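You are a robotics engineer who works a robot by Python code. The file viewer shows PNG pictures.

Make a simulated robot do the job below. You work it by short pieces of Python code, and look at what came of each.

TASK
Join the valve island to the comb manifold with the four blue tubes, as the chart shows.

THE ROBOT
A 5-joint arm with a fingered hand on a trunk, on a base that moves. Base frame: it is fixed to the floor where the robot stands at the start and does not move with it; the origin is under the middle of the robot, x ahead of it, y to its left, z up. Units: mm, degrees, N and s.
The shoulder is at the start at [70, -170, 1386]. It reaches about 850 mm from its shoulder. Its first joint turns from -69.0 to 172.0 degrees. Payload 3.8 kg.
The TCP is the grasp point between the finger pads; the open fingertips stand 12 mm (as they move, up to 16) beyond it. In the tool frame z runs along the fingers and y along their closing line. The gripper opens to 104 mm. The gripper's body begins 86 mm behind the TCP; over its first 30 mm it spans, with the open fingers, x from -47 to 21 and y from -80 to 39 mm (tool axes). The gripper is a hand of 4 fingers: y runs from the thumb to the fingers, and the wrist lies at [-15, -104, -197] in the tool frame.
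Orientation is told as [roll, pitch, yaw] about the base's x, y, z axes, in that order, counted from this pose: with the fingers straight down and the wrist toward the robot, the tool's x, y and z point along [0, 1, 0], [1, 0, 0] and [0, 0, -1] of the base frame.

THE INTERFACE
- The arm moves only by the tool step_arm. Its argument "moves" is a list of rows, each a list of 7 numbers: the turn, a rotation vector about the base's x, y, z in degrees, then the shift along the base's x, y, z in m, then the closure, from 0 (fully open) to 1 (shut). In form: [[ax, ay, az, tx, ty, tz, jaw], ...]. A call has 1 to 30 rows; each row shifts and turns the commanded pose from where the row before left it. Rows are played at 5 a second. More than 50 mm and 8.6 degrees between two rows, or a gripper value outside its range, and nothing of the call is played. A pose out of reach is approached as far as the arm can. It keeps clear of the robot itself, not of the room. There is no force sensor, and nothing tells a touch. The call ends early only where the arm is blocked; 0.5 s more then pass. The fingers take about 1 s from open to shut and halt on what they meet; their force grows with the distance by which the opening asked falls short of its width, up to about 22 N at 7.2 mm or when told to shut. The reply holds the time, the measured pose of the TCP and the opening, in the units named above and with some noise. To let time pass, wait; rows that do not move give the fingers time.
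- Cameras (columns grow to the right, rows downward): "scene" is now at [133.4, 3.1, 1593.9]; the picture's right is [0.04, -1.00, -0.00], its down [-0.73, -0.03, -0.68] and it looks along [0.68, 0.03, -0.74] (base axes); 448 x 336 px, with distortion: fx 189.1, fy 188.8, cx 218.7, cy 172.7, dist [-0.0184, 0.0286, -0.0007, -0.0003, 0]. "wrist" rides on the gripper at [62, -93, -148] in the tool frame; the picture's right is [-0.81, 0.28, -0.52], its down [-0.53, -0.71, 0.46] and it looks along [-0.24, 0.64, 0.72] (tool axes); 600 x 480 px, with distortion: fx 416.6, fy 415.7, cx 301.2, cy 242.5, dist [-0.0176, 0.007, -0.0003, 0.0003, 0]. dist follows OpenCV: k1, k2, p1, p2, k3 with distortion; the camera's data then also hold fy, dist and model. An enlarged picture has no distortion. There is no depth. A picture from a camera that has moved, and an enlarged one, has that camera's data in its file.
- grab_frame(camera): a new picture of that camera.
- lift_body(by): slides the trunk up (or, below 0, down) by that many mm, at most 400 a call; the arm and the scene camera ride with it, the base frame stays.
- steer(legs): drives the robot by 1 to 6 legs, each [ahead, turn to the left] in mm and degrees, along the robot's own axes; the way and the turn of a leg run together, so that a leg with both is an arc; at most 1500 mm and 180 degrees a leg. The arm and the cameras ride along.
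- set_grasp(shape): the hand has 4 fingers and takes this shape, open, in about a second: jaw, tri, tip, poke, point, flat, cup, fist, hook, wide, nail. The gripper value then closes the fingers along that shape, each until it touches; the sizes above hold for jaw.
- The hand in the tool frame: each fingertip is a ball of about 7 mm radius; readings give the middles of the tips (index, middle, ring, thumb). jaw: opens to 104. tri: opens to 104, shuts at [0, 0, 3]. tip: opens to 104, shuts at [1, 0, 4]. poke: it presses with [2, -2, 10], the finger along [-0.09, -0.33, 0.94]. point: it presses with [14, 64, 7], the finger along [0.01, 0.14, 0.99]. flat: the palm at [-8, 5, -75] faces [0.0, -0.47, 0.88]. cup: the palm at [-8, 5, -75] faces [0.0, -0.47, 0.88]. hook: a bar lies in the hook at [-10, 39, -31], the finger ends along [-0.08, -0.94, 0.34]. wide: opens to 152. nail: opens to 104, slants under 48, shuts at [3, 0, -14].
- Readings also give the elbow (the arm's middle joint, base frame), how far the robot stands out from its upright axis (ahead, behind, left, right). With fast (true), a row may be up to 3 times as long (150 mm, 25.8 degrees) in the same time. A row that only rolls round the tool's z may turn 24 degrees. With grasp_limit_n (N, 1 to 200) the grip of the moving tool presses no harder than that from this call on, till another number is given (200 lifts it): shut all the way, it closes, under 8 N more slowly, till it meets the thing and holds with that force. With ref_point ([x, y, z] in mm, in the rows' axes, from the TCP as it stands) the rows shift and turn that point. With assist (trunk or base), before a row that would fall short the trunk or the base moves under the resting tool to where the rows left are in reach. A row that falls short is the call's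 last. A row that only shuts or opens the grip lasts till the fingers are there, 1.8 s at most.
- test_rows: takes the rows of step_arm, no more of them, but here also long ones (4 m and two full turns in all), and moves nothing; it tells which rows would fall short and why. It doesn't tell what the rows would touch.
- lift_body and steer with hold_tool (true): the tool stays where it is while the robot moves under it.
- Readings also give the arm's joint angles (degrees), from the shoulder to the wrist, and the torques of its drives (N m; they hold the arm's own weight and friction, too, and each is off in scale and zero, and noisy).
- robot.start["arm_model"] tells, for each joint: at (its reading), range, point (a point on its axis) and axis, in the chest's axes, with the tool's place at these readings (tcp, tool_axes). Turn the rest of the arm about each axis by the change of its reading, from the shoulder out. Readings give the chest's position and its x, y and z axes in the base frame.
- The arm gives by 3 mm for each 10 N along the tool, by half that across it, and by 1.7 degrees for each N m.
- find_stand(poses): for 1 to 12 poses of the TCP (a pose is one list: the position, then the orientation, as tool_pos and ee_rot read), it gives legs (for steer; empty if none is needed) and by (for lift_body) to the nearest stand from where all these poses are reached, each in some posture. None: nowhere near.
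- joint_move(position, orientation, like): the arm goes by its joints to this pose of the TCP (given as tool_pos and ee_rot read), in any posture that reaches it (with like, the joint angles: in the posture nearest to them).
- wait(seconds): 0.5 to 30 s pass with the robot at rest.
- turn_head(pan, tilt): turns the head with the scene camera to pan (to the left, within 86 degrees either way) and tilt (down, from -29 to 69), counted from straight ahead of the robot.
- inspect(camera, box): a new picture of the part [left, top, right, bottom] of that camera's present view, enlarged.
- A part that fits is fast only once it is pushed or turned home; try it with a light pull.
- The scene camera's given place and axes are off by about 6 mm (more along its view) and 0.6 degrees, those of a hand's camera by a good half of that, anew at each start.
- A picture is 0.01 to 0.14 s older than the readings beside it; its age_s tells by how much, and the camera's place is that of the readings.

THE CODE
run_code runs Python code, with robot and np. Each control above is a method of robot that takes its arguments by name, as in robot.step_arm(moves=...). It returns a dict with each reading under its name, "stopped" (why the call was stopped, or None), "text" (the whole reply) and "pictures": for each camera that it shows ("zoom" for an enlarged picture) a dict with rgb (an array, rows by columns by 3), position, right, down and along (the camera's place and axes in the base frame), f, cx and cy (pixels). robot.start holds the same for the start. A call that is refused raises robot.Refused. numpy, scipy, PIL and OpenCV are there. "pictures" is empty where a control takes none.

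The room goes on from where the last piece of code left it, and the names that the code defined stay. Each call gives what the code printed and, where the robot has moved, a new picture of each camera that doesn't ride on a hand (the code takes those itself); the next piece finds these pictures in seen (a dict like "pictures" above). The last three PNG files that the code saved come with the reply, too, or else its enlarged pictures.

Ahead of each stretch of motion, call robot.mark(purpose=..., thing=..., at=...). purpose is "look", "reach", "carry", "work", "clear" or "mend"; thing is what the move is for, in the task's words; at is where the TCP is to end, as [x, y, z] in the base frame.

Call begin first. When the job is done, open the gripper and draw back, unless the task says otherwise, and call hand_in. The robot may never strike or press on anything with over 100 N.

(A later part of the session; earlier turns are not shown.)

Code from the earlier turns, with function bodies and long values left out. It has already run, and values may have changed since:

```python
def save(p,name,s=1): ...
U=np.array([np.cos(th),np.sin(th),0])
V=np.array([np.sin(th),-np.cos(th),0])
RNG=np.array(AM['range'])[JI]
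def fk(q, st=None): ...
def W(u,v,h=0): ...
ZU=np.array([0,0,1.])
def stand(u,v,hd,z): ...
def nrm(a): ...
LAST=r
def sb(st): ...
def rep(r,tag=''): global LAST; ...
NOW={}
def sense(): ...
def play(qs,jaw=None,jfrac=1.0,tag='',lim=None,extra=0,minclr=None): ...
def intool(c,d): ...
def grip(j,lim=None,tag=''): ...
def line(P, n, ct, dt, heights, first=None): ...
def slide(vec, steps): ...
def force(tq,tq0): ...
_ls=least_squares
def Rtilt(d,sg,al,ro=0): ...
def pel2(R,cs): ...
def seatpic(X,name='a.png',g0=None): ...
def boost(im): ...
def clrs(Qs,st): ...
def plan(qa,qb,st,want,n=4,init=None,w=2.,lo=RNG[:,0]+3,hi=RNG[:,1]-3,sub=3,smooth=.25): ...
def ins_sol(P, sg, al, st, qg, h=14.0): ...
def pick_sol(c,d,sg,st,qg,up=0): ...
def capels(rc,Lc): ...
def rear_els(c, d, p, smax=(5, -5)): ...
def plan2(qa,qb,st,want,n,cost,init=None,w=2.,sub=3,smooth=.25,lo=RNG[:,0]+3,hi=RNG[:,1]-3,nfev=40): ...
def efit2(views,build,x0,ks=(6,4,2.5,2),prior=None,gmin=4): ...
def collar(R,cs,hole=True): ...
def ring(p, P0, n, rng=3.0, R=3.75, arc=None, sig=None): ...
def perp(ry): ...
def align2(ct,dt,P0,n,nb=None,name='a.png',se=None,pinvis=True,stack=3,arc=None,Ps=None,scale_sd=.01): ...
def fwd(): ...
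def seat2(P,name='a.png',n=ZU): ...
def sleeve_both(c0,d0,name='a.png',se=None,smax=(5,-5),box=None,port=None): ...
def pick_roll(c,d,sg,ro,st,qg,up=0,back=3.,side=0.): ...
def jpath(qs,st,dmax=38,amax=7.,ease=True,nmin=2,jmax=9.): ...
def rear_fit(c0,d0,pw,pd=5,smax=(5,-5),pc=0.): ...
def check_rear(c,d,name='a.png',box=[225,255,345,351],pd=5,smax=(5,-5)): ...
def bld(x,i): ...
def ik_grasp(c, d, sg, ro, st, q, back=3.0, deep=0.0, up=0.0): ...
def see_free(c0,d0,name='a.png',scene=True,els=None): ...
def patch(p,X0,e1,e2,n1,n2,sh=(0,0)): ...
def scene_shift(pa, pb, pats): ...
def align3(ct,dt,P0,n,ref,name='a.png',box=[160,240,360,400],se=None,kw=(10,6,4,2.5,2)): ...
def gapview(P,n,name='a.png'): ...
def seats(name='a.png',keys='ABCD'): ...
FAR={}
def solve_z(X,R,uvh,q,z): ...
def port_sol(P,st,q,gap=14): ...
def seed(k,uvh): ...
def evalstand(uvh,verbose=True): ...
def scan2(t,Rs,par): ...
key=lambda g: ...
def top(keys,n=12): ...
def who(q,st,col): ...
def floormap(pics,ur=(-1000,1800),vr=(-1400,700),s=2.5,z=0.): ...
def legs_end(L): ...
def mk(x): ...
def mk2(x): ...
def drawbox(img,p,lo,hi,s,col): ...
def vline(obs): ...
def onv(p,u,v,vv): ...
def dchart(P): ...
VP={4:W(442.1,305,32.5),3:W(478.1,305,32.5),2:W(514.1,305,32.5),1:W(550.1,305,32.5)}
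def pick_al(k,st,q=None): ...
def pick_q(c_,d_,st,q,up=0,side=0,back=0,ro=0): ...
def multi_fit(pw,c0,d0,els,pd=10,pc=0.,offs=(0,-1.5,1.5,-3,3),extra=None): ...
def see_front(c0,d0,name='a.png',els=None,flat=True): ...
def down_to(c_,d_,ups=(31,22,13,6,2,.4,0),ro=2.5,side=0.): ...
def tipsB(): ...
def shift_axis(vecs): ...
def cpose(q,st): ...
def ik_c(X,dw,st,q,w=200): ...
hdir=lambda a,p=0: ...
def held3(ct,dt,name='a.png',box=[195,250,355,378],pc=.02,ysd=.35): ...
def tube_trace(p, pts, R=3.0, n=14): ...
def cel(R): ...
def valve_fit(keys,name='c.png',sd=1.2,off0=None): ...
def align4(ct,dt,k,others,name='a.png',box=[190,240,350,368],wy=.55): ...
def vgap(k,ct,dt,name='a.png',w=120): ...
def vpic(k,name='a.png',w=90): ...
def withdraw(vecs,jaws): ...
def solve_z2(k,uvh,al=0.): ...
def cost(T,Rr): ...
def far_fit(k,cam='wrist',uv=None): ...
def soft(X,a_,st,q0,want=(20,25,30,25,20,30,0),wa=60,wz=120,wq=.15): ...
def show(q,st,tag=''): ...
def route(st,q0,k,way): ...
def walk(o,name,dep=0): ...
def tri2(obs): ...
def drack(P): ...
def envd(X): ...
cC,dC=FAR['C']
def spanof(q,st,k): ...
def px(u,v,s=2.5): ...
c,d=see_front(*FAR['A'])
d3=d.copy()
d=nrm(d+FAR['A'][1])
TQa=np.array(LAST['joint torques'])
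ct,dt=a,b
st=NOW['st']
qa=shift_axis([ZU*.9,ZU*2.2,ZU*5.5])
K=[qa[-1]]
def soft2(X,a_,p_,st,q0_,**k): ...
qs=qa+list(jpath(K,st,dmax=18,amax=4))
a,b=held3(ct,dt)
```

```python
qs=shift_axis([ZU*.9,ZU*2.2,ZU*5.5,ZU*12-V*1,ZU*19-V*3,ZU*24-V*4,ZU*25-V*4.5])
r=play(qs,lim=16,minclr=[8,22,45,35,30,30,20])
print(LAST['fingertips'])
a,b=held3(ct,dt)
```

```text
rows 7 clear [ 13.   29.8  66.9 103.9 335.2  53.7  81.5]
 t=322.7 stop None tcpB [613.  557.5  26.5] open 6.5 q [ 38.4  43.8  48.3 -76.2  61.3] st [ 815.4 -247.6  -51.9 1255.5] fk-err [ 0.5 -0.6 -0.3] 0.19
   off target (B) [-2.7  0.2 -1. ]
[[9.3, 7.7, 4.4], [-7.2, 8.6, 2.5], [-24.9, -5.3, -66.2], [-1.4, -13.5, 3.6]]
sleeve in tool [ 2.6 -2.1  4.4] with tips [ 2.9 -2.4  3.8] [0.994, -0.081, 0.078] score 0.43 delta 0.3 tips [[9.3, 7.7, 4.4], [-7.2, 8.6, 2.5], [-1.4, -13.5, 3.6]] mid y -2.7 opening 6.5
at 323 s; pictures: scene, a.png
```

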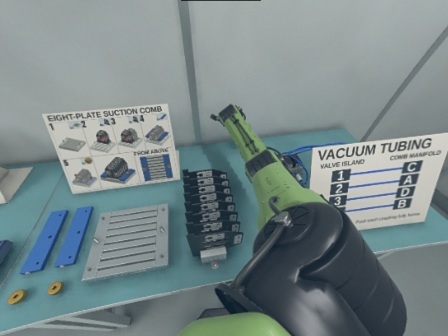

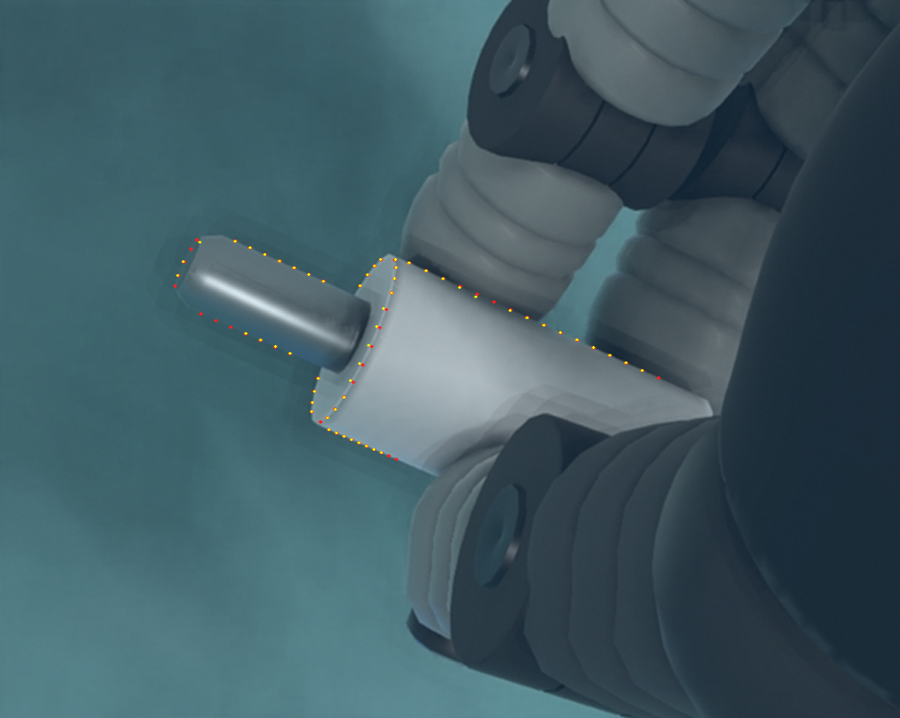

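```python
ct,dt=a,b; s0_=sb(NOW['st'])
for hd,z in ((-63,1400),(-62,1405),(-61,1410)):
    s3=stand(s0_[0],s0_[1],hd,z); print(hd,z); show(NOW['q'],stand(s0_[0],s0_[1],s0_[2],z),'lift'); show(NOW['q'],s3,'turn')
    q=np.array([-5,40,85,-105,115.])
    for X,a_,p_ in [((512,266,35),90,0),((513,266,70),90,0),((516,274,102),89,3),((520,300,130),85,6),((526,350,150),75,5)]:
        q=soft2(W(*X),a_,p_,s3,q); show(q,s3,'   ')
    q,e,al=pick_q(cC,dC,s3,[38,30,25,-36,38],ro=.5); print('   C',q.round(0),'%.2f al %.1f'%(e,al))
```

```text
-63 1400
lift q [ 38.  44.  48. -76.  61.] X [616. 558. 167.] head 44 pitch -5 clr [181.  33. 106. 196. 386. 153. 195.] z [-0. -0. -1.] span 507
turn q [ 38.  44.  48. -76.  61.] X [465. 505. 167.] head 55 pitch -5 clr [181.  90.  63. 145. 253. 225. 127.] z [-0. -0. -1.] span 354
    q [  -6.   38.   93. -105.  121.] X [512. 266.  35.] head 90 pitch -0 clr [ 49. 288.  43.  42. 186. 102.   5.] z [-0.1  0.1 -1. ] span 362
    q [  -6.   40.   98. -111.  121.] X [513. 266.  70.] head 90 pitch 0 clr [ 85. 289.  44.  49. 197. 120.  39.] z [-0.1  0.1 -1. ] span 361
    q [  -8.   43.  105. -112.  123.] X [516. 274. 101.] head 87 pitch 5 clr [115. 298.  33.  48. 210. 140.  56.] z [-0.1  0.2 -1. ] span 363
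    q [  -6.   45.  107. -112.  120.] X [520. 300. 129.] head 84 pitch 7 clr [144. 284.  38.  53. 223. 158.  64.] z [-0.1  0.2 -1. ] span 365
    q [   1.   46.  102. -107.  107.] X [526. 350. 150.] head 75 pitch 5 clr [165. 247.  52.  67. 236. 174.  72.] z [-0.1  0.2 -1. ] span 371
   C [ 37.  30.  28. -38.  42.] 0.00 al 0.6
-62 1405
lift q [ 38.  44.  48. -76.  61.] X [616. 558. 172.] head 44 pitch -5 clr [186.  33. 109. 198. 388. 154. 200.] z [-0. -0. -1.] span 508
turn q [ 38.  44.  48. -76.  61.] X [478. 511. 172.] head 54 pitch -5 clr [186.  84.  69. 153. 267. 226. 137.] z [-0. -0. -1.] span 369
    q [  -7.   38.   92. -104.  122.] X [512. 266.  35.] head 90 pitch -0 clr [ 50. 288.  45.  42. 187.  99.   5.] z [-0.1  0.1 -1. ] span 362
    q [  -7.   40.   98. -111.  122.] X [513. 266.  70.] head 90 pitch 0 clr [ 86. 289.  45.  49. 198. 117.  39.] z [-0.1  0.1 -1. ] span 361
    q [  -9.   43.  104. -112.  124.] X [516. 274. 101.] head 88 pitch 4 clr [116. 296.  34.  49. 210. 137.  56.] z [-0.1  0.2 -1. ] span 363
    q [  -7.   45.  106. -112.  121.] X [520. 300. 130.] head 84 pitch 7 clr [144. 282.  39.  54. 224. 156.  64.] z [-0.1  0.2 -1. ] span 366
    q [  -0.   46.  101. -106.  109.] X [526. 350. 150.] head 75 pitch 5 clr [165. 247.  54.  67. 237. 173.  73.] z [-0.1  0.2 -1. ] span 371
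   C [ 37.  31.  25. -37.  43.] 0.00 al 0.3
-61 1410
lift q [ 38.  44.  48. -76.  61.] X [616. 558. 177.] head 44 pitch -5 clr [191.  33. 112. 201. 391. 156. 204.] z [-0. -0. -1.] span 509
turn q [ 38.  44.  48. -76.  61.] X [492. 517. 177.] head 53 pitch -5 clr [191.  78.  75. 160. 281. 226. 147.] z [-0. -0. -1.] span 384
    q [  -8.   38.   91. -103.  124.] X [512. 266.  35.] head 90 pitch -0 clr [ 50. 288.  47.  42. 187.  96.   6.] z [-0.1  0.1 -1. ] span 362
    q [  -8.   40.   97. -110.  123.] X [513. 266.  70.] head 90 pitch 0 clr [ 86. 289.  46.  49. 198. 115.  40.] z [-0.1  0.1 -1. ] span 361
    q [ -10.   43.  103. -112.  125.] X [516. 274. 101.] head 88 pitch 4 clr [117. 295.  36.  49. 211. 134.  57.] z [-0.2  0.1 -1. ] span 363
    q [  -8.   46.  105. -112.  123.] X [520. 300. 130.] head 85 pitch 6 clr [145. 281.  41.  55. 224. 154.  65.] z [-0.2  0.2 -1. ] span 366
    q [  -2.   47.  101. -106.  111.] X [526. 350. 150.] head 75 pitch 5 clr [165. 248.  56.  68. 237. 172.  73.] z [-0.1  0.2 -1. ] span 371
   C [ 37.  31.  23. -35.  43.] 0.00 al 0.1
at 323 s; pictures: none, as the robot has not moved
```

```python
r=robot.lift_body(by=1408-NOW['st'][3]); rep(r); sense(); print(LAST['fingertips'])
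a,b=held3(ct,dt)
save(NOW['w']['rgb'],'b.png',1.5)
s=robot.inspect(camera='scene',box=[215,120,355,225]); save(s['pictures']['zoom']['rgb'],'c.png',2.5)
```

```text
t=325.0 stop None tcpB [613.7 556.3 177.4] open 6.6 q [ 38.4  43.9  48.9 -76.9  61.3] st [ 813.9 -247.1  -51.9 1405. ] fk-err [-0.4 -2.6  1.3] 0.23
[[9.7, 7.8, 4.3], [-7.2, 8.6, 2.5], [-24.9, -5.3, -66.2], [-0.5, -13.7, 3.0]]
sleeve in tool [ 3.1 -2.   4.4] with tips [ 3.4 -2.4  3.7] [0.996, -0.049, 0.075] score 0.38 delta 0.2 tips [[9.7, 7.8, 4.3], [-7.2, 8.6, 2.5], [-0.5, -13.7, 3.0]] mid y -2.8 opening 6.6
at 325 s; pictures: scene, a.png, b.png, c.png
```

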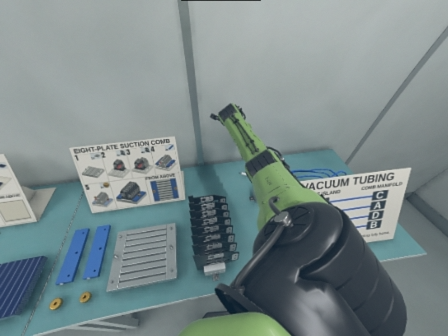

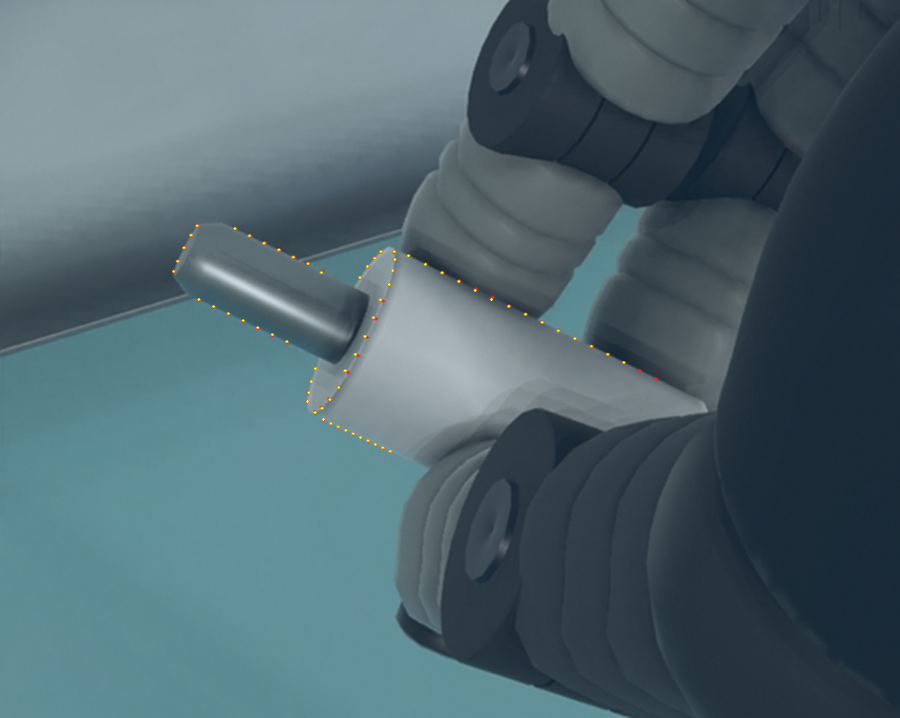

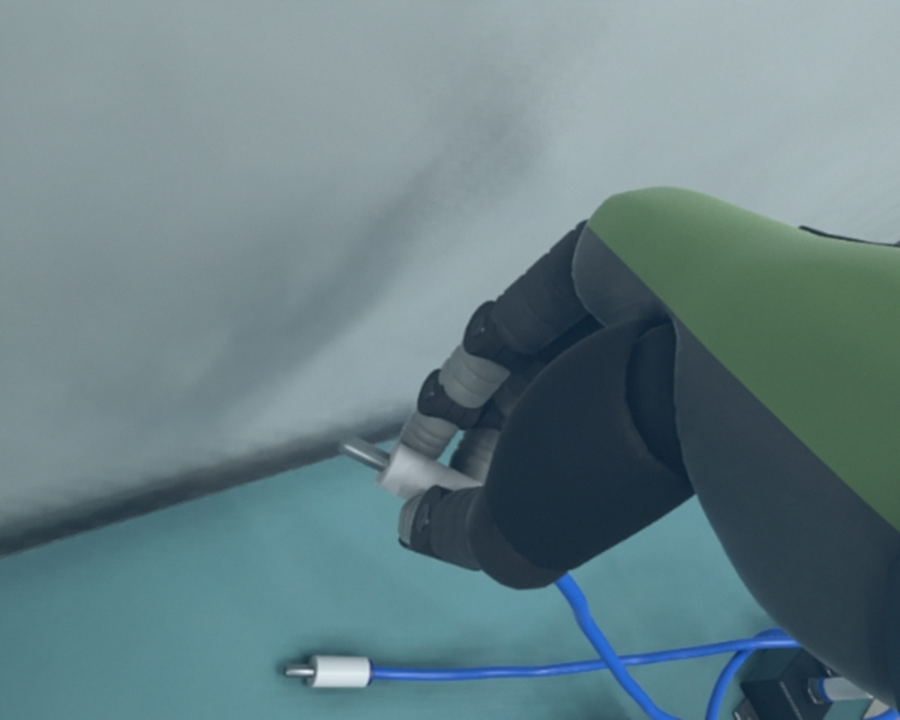

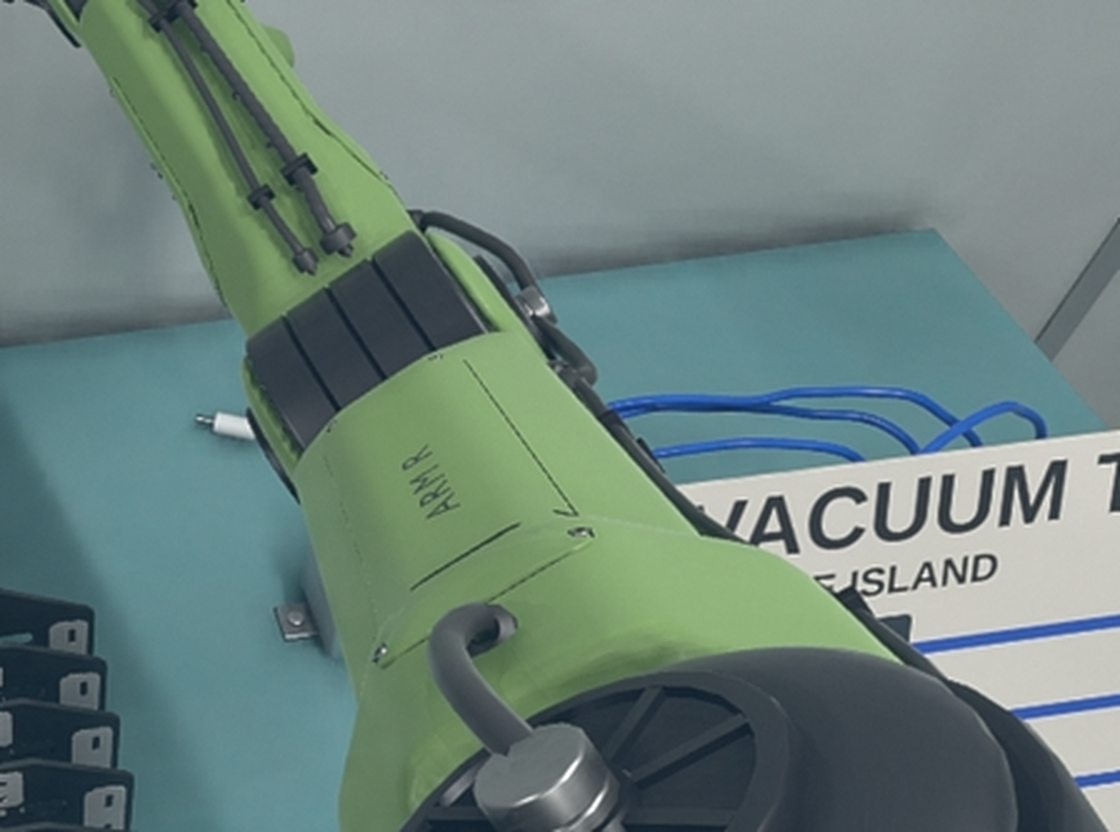

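```python
r=robot.steer(legs=[[0,-61-sb(NOW['st'])[2]]]); rep(r); sense(); print(LAST['fingertips'])
a,b=held3(ct,dt); ct,dt=a,b
save(NOW['w']['rgb'],'b.png',1.5)
st=NOW['st']; K=[NOW['q']]; show(K[0],st)
q=np.array([-5,40,85,-105,115.]); K2=[]
for X,a_,p_ in [((513,266,72),90,0),((516,274,102),88,4),((521,300,131),84,6),((528,352,158),73,4)]:
    q=soft2(W(*X),a_,p_,st,q); K2.insert(0,q)
Kp=plan2(NOW['q'],K2[0],st,[30,35,40,50,30,30,30],3,lambda T,Rr:np.r_[np.diff(T,axis=0).ravel()*.15,np.diff(T,2,axis=0).ravel()*.2])
qs=jpath(list(Kp)+K2[1:],st,dmax=22,amax=5)
for q in qs: show(q,st,'   ')
```

```text
t=326.2 stop None tcpB [489.2 515.4 177.6] open 6.6 q [ 38.4  43.9  49.  -77.   61.3] st [ 816.2 -248.8  -61.1 1405.3] fk-err [-0.5  0.8  1.9] 0.13
[[9.7, 7.8, 4.3], [-7.2, 8.6, 2.5], [-24.9, -5.3, -66.2], [-0.5, -13.7, 3.0]]
sleeve in tool [ 3.1 -1.7  4.8] with tips [ 3.5 -2.3  3.7] [0.996, -0.043, 0.079] score 0.34 delta 0.2 tips [[9.7, 7.8, 4.3], [-7.2, 8.6, 2.5], [-0.5, -13.7, 3.0]] mid y -2.8 opening 6.6
 q [ 39.  44.  49. -77.  61.] X [493. 517. 175.] head 55 pitch -5 clr [189.  79.  73. 158. 280. 223. 145.] z [-0. -0. -1.] span 385
    q [ 36.  44.  52. -79.  63.] X [494. 508. 174.] head 57 pitch -6 clr [188.  87.  68. 151. 275. 219. 138.] z [-0. -0. -1.] span 383
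    q [ 32.  44.  59. -84.  68.] X [498. 492. 171.] head 59 pitch -6 clr [186. 105.  60. 138. 266. 214. 125.] z [-0.  0. -1.] span 378
    q [ 26.  45.  66. -89.  74.] X [502. 472. 168.] head 62 pitch -5 clr [184. 125.  52. 122. 257. 211. 110.] z [-0.1  0.  -1. ] span 374
    q [ 21.  45.  74. -93.  80.] X [506. 451. 166.] head 65 pitch -5 clr [182. 145.  49. 107. 250. 211.  97.] z [-0.1  0.  -1. ] span 371
    q [ 16.  46.  80. -96.  85.] X [511. 431. 164.] head 67 pitch -3 clr [180. 165.  46.  95. 244. 213.  87.] z [-0.1  0.1 -1. ] span 369
    q [ 11.  47.  87. -99.  91.] X [515. 410. 162.] head 69 pitch -2 clr [179. 187.  46.  85. 241. 202.  81.] z [-0.1  0.1 -1. ] span 369
    q [   6.   47.   93. -102.   97.] X [520. 389. 161.] head 71 pitch 0 clr [177. 210.  50.  80. 241. 191.  80.] z [-0.1  0.1 -1. ] span 370
    q [   1.   48.   99. -104.  103.] X [527. 370. 162.] head 71 pitch 3 clr [178. 236.  55.  81. 245. 180.  82.] z [-0.1  0.2 -1. ] span 375
    q [  -3.   48.  103. -106.  108.] X [528. 349. 157.] head 73 pitch 4 clr [173. 255.  59.  75. 243. 173.  80.] z [-0.1  0.2 -1. ] span 374
    q [  -5.   48.  105. -109.  113.] X [525. 330. 149.] head 78 pitch 5 clr [165. 268.  55.  68. 237. 169.  77.] z [-0.1  0.2 -1. ] span 371
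    q [  -7.   47.  106. -111.  118.] X [523. 311. 140.] head 82 pitch 6 clr [155. 279.  44.  61. 230. 160.  72.] z [-0.2  0.2 -1. ] span 369
    q [  -9.   46.  106. -112.  122.] X [520. 295. 126.] head 85 pitch 6 clr [141. 289.  38.  53. 223. 151.  64.] z [-0.2  0.2 -1. ] span 366
    q [ -10.   45.  105. -112.  123.] X [517. 281. 110.] head 87 pitch 5 clr [126. 296.  35.  49. 215. 140.  58.] z [-0.2  0.2 -1. ] span 364
    q [ -11.   43.  103. -112.  124.] X [515. 269.  93.] head 89 pitch 3 clr [108. 299.  35.  50. 208. 128.  57.] z [-0.2  0.1 -1. ] span 363
    q [ -10.   42.  100. -111.  123.] X [513. 265.  78.] head 90 pitch 1 clr [ 94. 297.  39.  51. 201. 119.  48.] z [-0.2  0.1 -1. ] span 362
    q [  -9.   41.   99. -110.  122.] X [513. 266.  72.] head 90 pitch -0 clr [ 88. 293.  44.  49. 199. 115.  42.] z [-0.1  0.1 -1. ] span 361
at 326 s; pictures: scene, a.png, b.png
```

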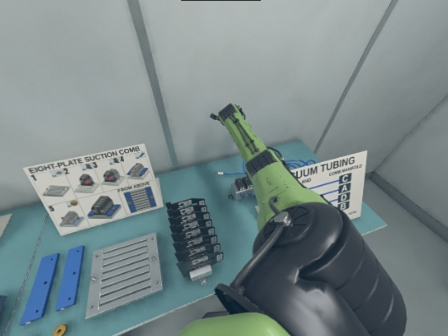

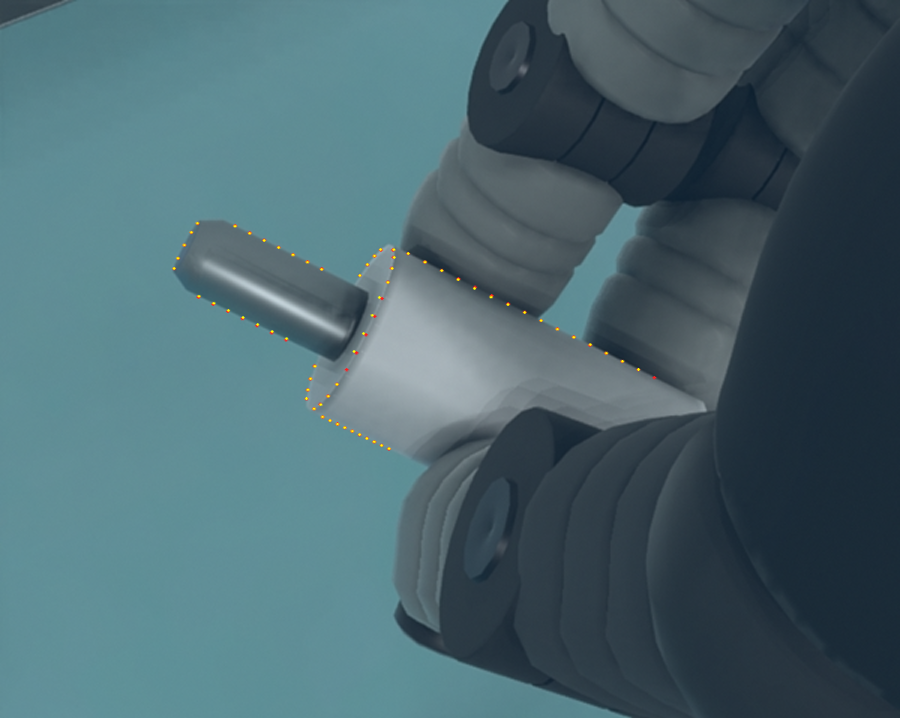

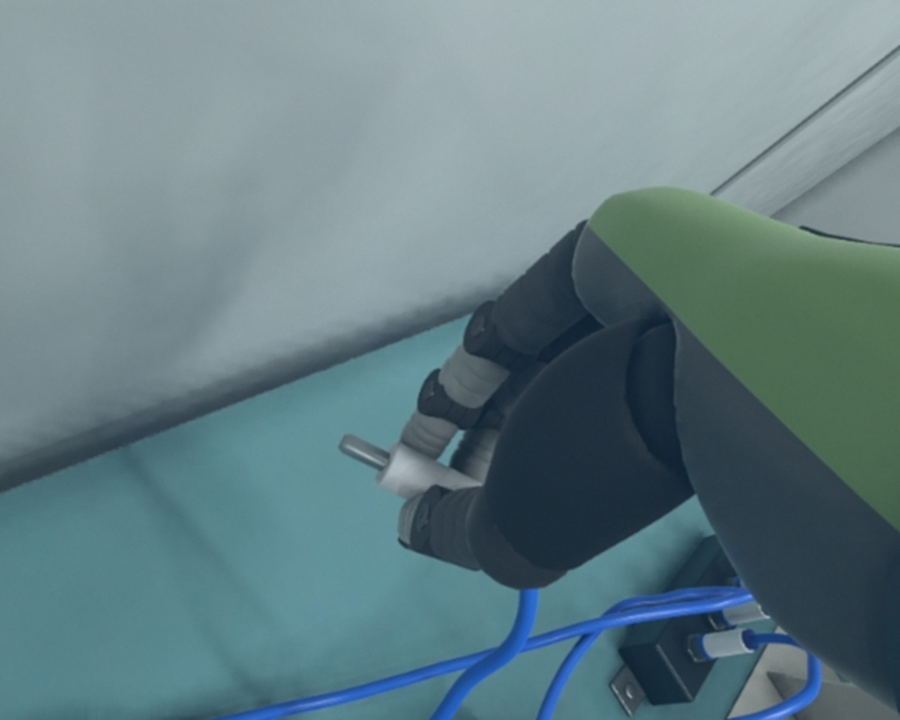

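```python
qs=jpath(list(Kp),st,dmax=22,amax=5)
r=play(qs,lim=16,minclr=[8,22,30,35,30,30,20])
print(LAST['fingertips'])
a,b=held3(ct,dt)
save(NOW['w']['rgb'],'b.png',1.5)
s=robot.inspect(camera='scene',box=[200,130,330,228]); save(s['pictures']['zoom']['rgb'],'c.png',2.5)
```

```text
rows 10 clear [174.2  87.1  45.8  76.5 240.3 173.4  78.4]
 t=328.7 stop None tcpB [525.2 348.9 162.1] open 6.6 q [  -2.    48.3  102.8 -105.8  107. ] st [ 813.9 -247.2  -61.  1405.8] fk-err [-0.5 -2.1  0.3] 0.12
   off target (B) [-1.4  1.7  0.4]
[[9.7, 7.8, 4.3], [-7.2, 8.6, 2.5], [-24.9, -5.3, -66.2], [-0.5, -13.7, 3.0]]
sleeve in tool [ 3.2 -1.7  4.8] with tips [ 3.6 -2.3  3.7] [0.997, -0.038, 0.073] score 0.36 delta 0.2 tips [[9.7, 7.8, 4.3], [-7.2, 8.6, 2.5], [-0.5, -13.7, 3.0]] mid y -2.8 opening 6.6
at 329 s; pictures: scene, a.png, b.png, c.png
```

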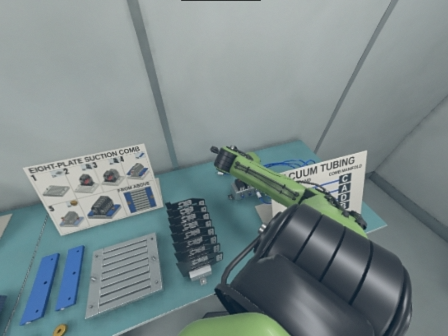

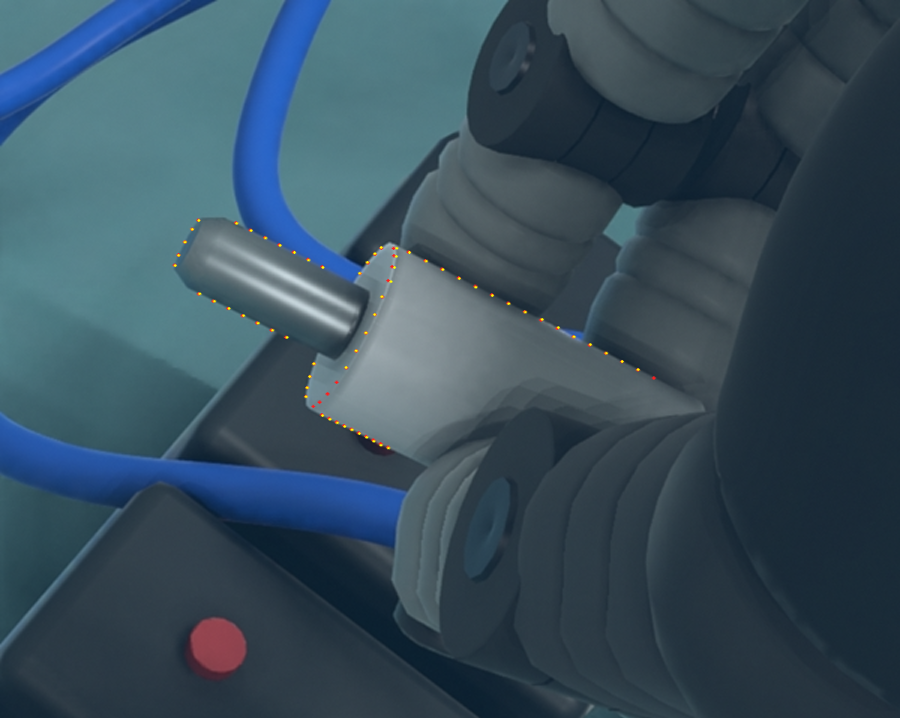

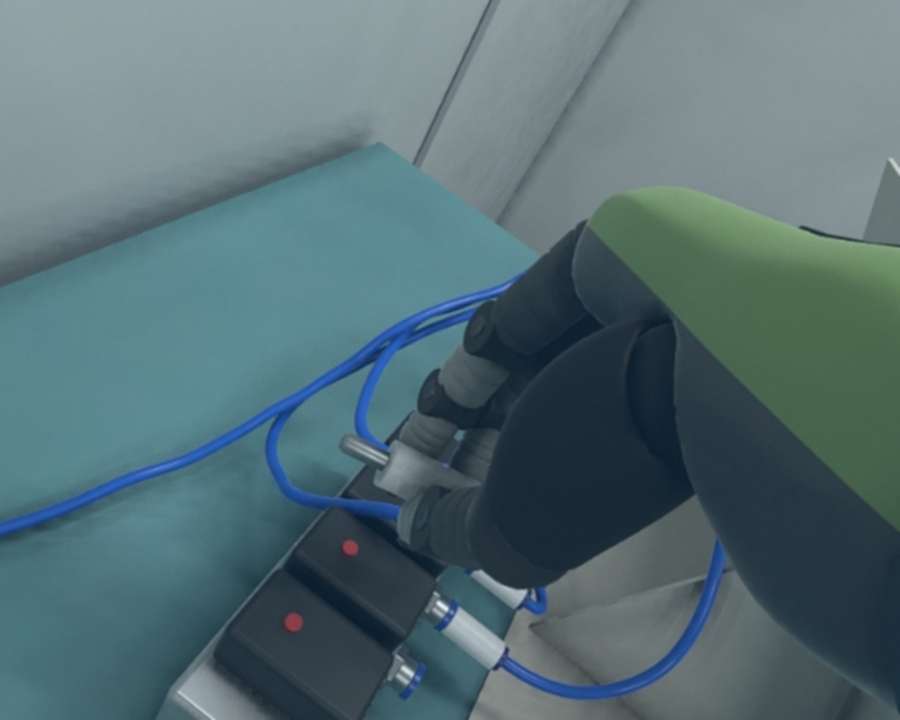

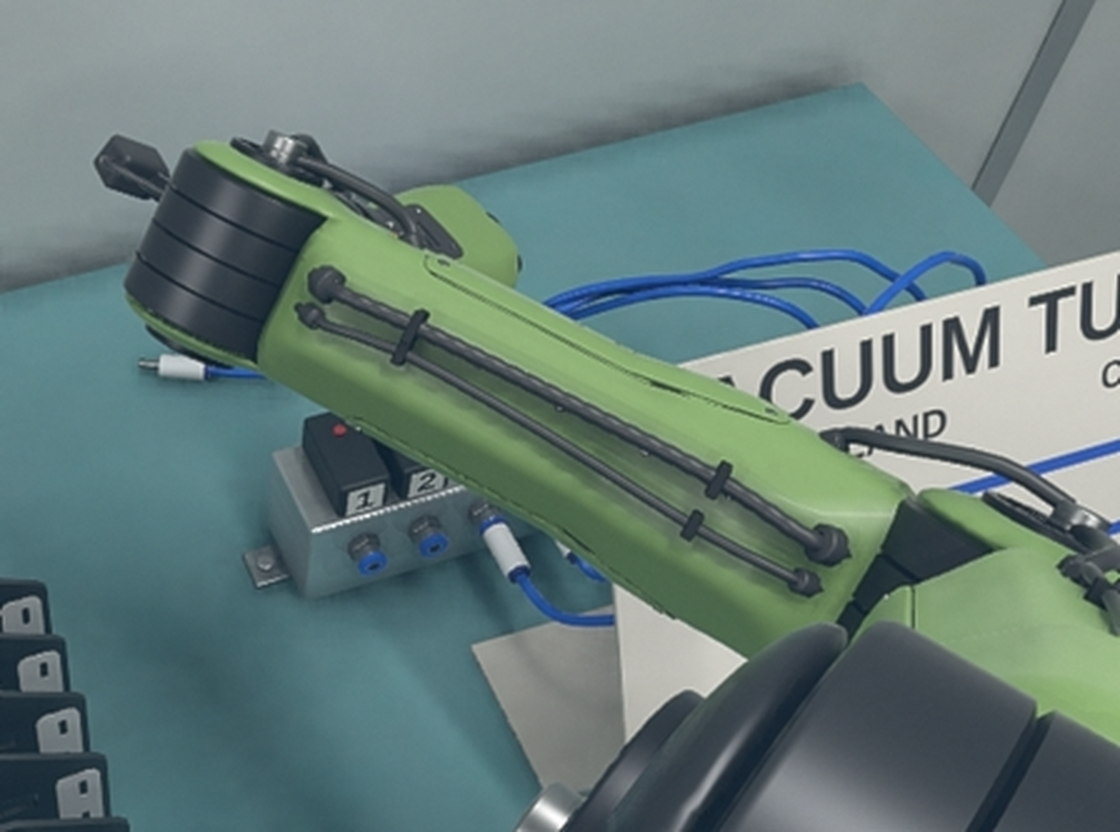

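```python
ct,dt=a,b; st=NOW['st']; TQb=np.array(LAST['joint torques'])
qs=jpath([NOW['q']]+K2[1:],st,dmax=18,amax=5)
r=play(qs,lim=16,minclr=[8,22,28,35,30,30,20])
print(LAST['fingertips'])
a,b=held3(ct,dt)
save(NOW['w']['rgb'],'b.png',1.5)
```

```text
rows 10 clear [ 88.8 255.7  34.3  46.8 196.8 116.7  41.5]
 t=331.0 stop None tcpB [510.1 262.4  75.1] open 6.1 q [  -9.5   41.3   98.9 -110.1  122.1] st [ 813.9 -247.2  -61.  1405.8] fk-err [-1.6 -0.7  1.2] 0.08
   off target (B) [-0.5 -2.1 -0.6]
[[9.7, 7.8, 4.3], [-7.9, 10.5, 3.9], [-24.9, -5.3, -66.2], [-0.5, -13.7, 3.0]]
sleeve in tool [ 2.9 -1.1  5.1] with tips [ 3.4 -1.8  3.9] [0.996, -0.061, 0.063] score 0.32 delta 0.4 tips [[9.7, 7.8, 4.3], [-7.9, 10.5, 3.9], [-0.5, -13.7, 3.0]] mid y -2.3 opening 6.1
at 331 s; pictures: scene, a.png, b.png
```

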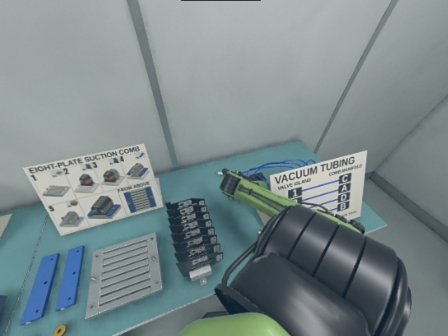

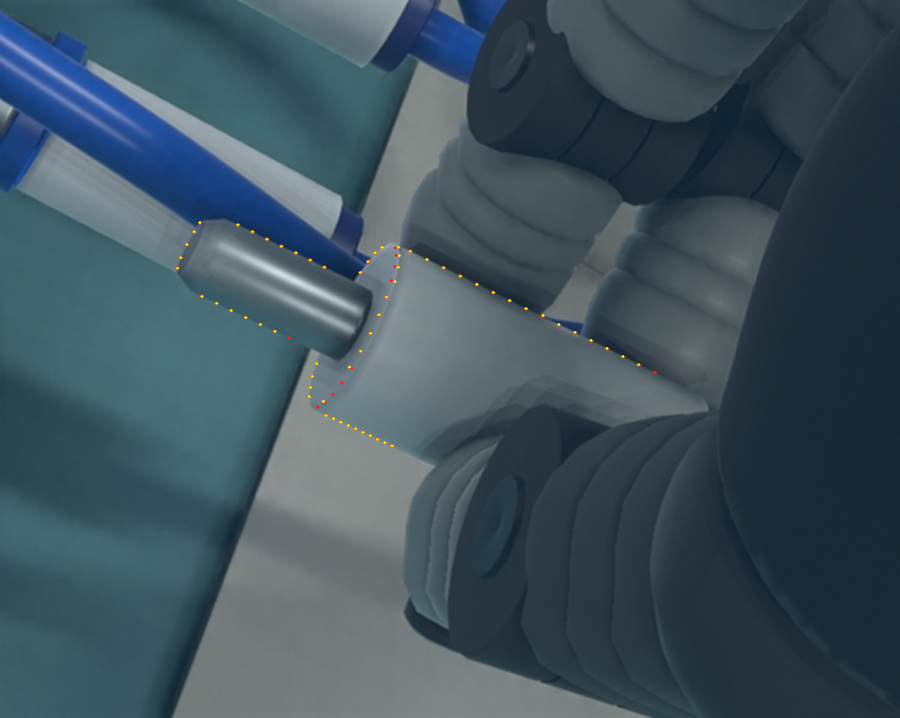

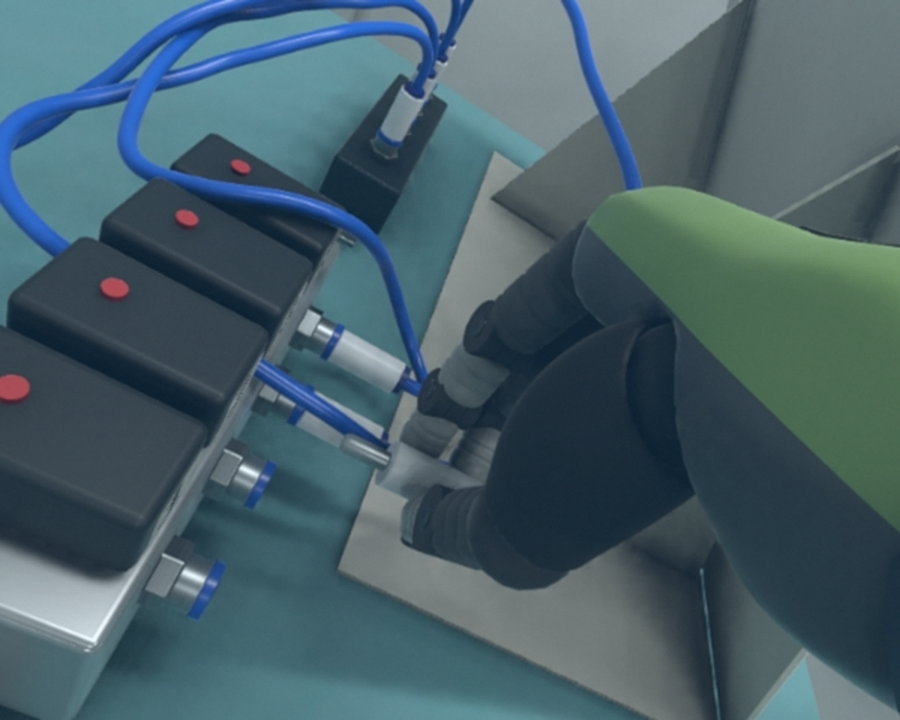

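```python
ct,dt=a,b; st=NOW['st']
off=valve_fit([2,1],sd=8)
Pt=VP[2]+off*.7
K=[NOW['q']]
for X in (Pt-V*38.5+ZU*12+U*1.5,Pt-V*38.5):
    q,e=ik_c(X,V,st,K[-1]); K.append(q)
qs=jpath(K,st,dmax=12,amax=4)
assert np.linalg.norm(off)<5
play(qs,lim=16,minclr=[10,18,22,25,20,30,0])
print(LAST['fingertips'])
A_=align4(ct,dt,2,[1])
save(NOW['w']['rgb'],'b.png',1.5)
```

```text
valve off [-0.35, 0.75, 1.18] R 7.95 slopes [0.0034, 0.0002] [0.73, 0.43]
rows 5 clear [ 51.7 287.8  44.9  42.  188.3  96.4   6.9]
 t=332.4 stop None tcpB [511.8 263.4  40. ] open 5.6 q [  -7.6   38.3   91.8 -104.7  121.7] st [ 814.  -247.4  -61.  1405.8] fk-err [-0.8 -0.7  0.6] 0.19
   off target (B) [0.3 0.7 0.1]
[[9.7, 7.8, 4.3], [-7.9, 10.5, 3.9], [-24.9, -5.3, -66.2], [-0.5, -13.7, 3.0]]
valve off [-1.28, 0.98, 0.99] R 7.95 slopes [0.0049, -0.0007] [0.65, 0.39]
held [ 3.2 -2.1  4.4] -> [ 3.1 -2.   4.7] [0.991, -0.125, 0.051] score 0.34 mid y -2.3
=> tip-port [3.22, -10.46, -0.82] along ray -1.23 across 3.09 axis [0.064, 0.998, 0.002] ray [-0.59, -0.0, -0.81]
at 333 s; pictures: scene, c.png, a.png, b.png
```

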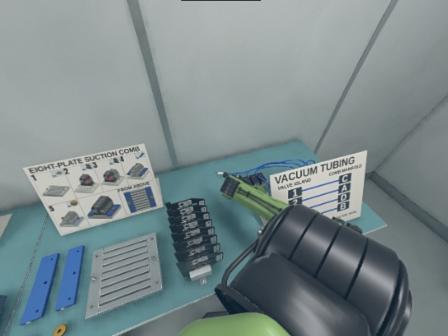

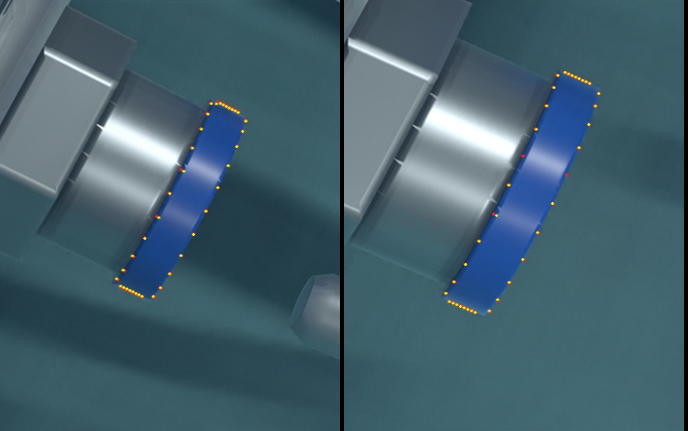

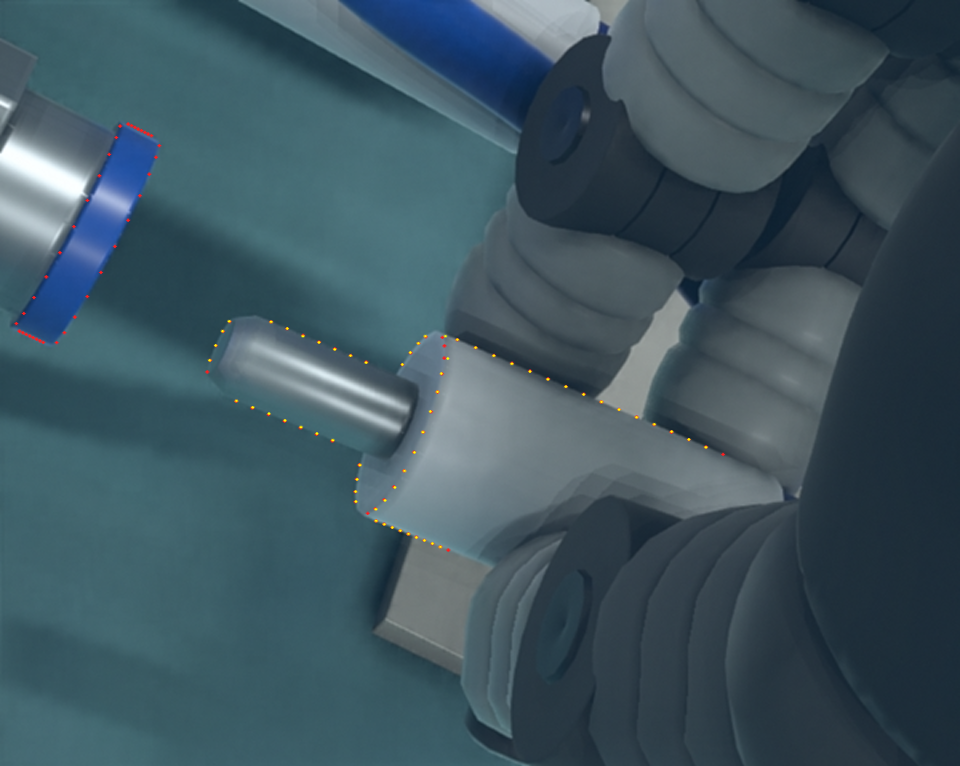

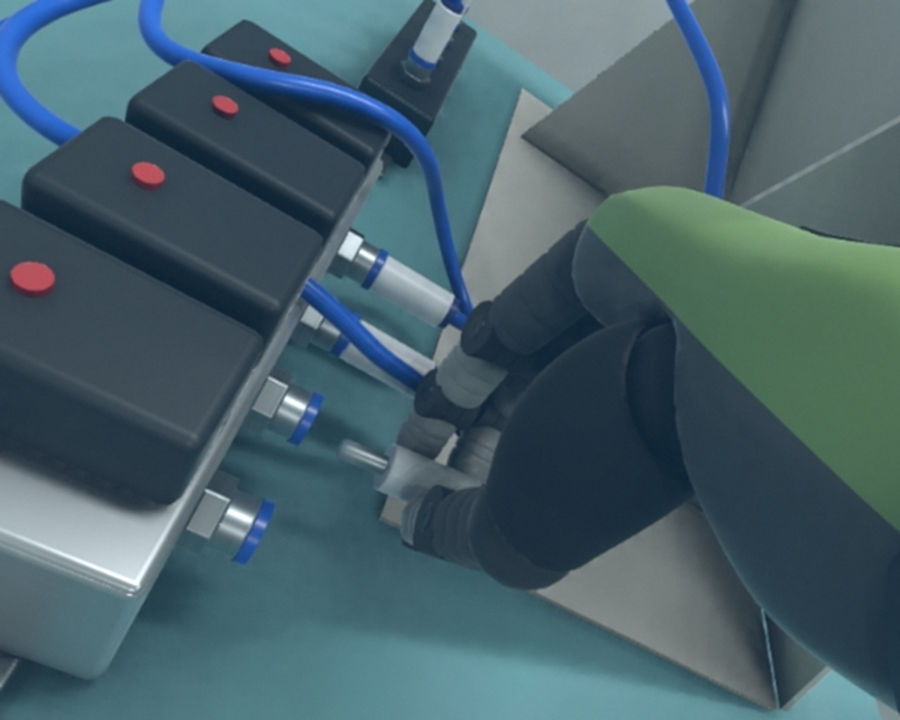

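```python
ct,dt=A_['ct'],A_['dt']
robot.mark(purpose='work',thing="push A's tube coupling into valve port 2",at=(VP[2]-V*14).tolist())
play(line(A_['Pj'],-V,ct,dt,[9.5,7.5,5,3.4,2.8],first=3),lim=16,minclr=[10,18,18,15,20,30,-5])
TQ0=np.array(LAST['joint torques']); print(LAST['fingertips'])
A_=align4(ct,dt,2,[1],box=[205,250,335,354])
```

```text
rows 5 clear [ 52.1 272.   45.2  31.2 186.5  96.1   6.2]
 t=333.7 stop None tcpB [510.4 269.7  40.4] open 5.2 q [  -4.5   37.7   88.5 -106.   122.7] st [ 814.1 -247.3  -61.  1405.8] fk-err [ 1.1 -1.7  0.4] 0.10
   off target (B) [ 0.3 -0.6 -0.9]
[[10.6, 7.6, 4.1], [-7.9, 10.5, 3.9], [-24.9, -5.3, -66.2], [-1.0, -14.1, 2.7]]
valve off [-1.06, -0.06, 0.26] R 8.00 slopes [0.0046, -0.0013] [0.42, 0.46]
held [ 3.1 -2.2  4.5] -> [ 3.1 -2.1  4.5] [0.99, -0.127, 0.057] score 0.33 mid y -2.5
=> tip-port [0.39, -2.35, -0.12] along ray -0.12 across 0.39 axis [0.003, 1.0, -0.004] ray [-0.57, -0.0, -0.82]
at 334 s; pictures: scene, c.png, a.png
```

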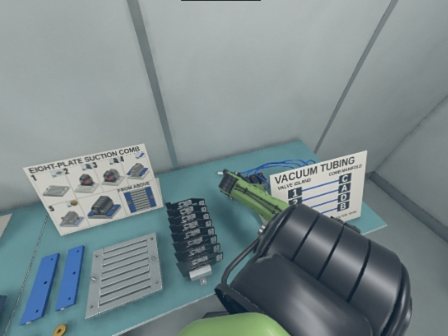

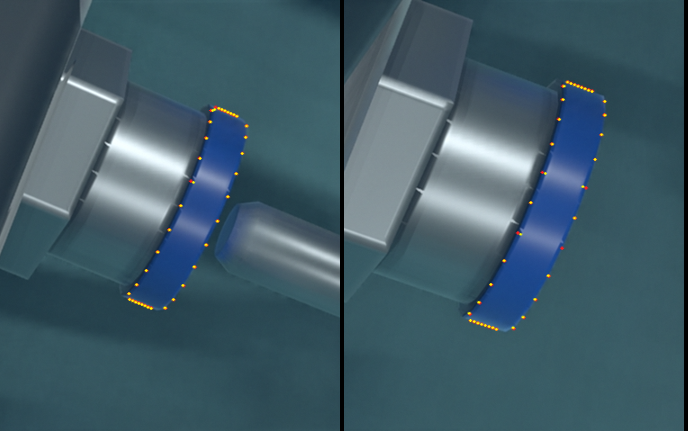

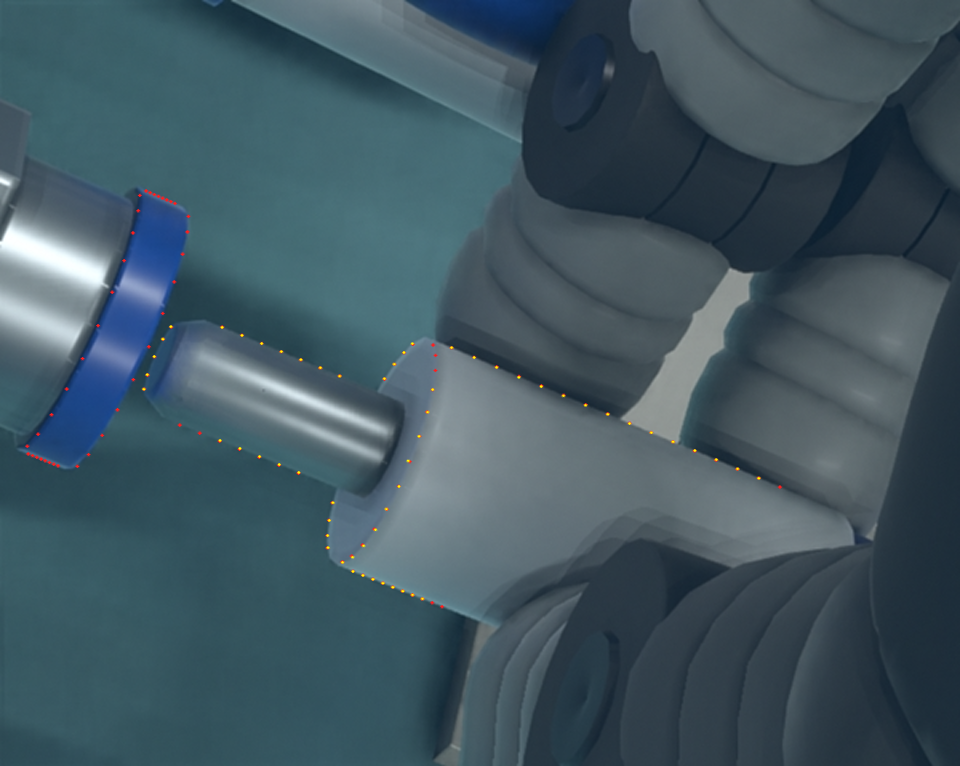

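```python
ct,dt=A_['ct'],A_['dt']; Pj=A_['Pj']
play(line(Pj,-V,ct,dt,[1.6,.3,-1.7,-4.2],first=1),lim=16,minclr=[10,18,18,15,20,30,-5])
print('force',force(LAST['joint torques'],TQ0),LAST['fingertips'])
a,b,g=vgap(2,ct,dt)
```

```text
rows 4 clear [ 51.6 266.8  44.3  25.5 185.   96.    5.3]
 t=334.8 stop None tcpB [511.  276.3  41.7] open 5.1 q [  -3.4   37.7   87.2 -105.7  121.9] st [ 815.2 -249.2  -61.1 1405.5] fk-err [-0.7  1.  -0.9] 0.24
   off target (B) [ 0.4 -1.3  1. ]
force [-0.2 -3.  -0.6] [[10.6, 7.6, 4.1], [-7.9, 10.5, 3.9], [-24.9, -5.3, -66.2], [-1.0, -14.1, 2.7]]
gap 11.34 face off [-0.52, -11.34, -0.16] axis [0.005, 0.999, -0.039] held [ 2.6 -1.9  5.1] score 0.23 [0.36]
at 335 s; pictures: scene, a.png
```

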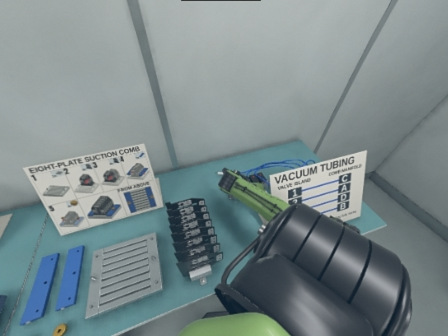

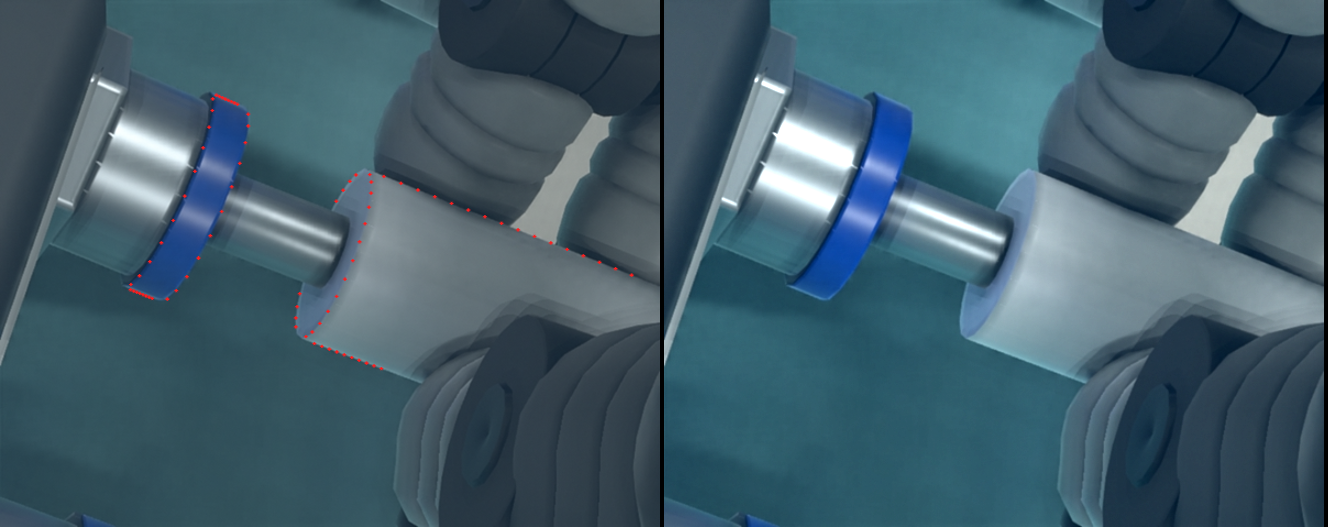

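```python
play(slide(V*9-ZU*.3,[.1,.35,.6,.85,1]),lim=200,minclr=[10,18,18,8,20,30,-8])
print('force',force(LAST['joint torques'],TQ0),LAST['fingertips'])
a,b,g=vgap(2,ct,dt)
```

```text
rows 5 clear [ 52.2 258.4  42.6  18.1 184.2  97.2   6.5]
 t=336.0 stop None tcpB [507.9 280.2  41.3] open 1.6 q [  -1.8   37.7   85.  -105.3  121.5] st [ 814.8 -251.7  -61.1 1405.6] fk-err [-0.4  0.6 -0.7] 0.04
   off target (B) [-2.4 -5.2  0.2]
force [ -0.4 -12.5   2.4] [[11.7, 4.8, 4.1], [-4.5, 9.2, 4.5], [-24.9, -5.3, -66.2], [-2.7, -15.2, 3.2]]
gap 6.73 face off [-0.65, -6.73, 0.49] axis [0.06, 0.998, -0.034] held [ 2.7 -3.5  4.1] score 0.39 [0.4]
at 336 s; pictures: scene, a.png
```

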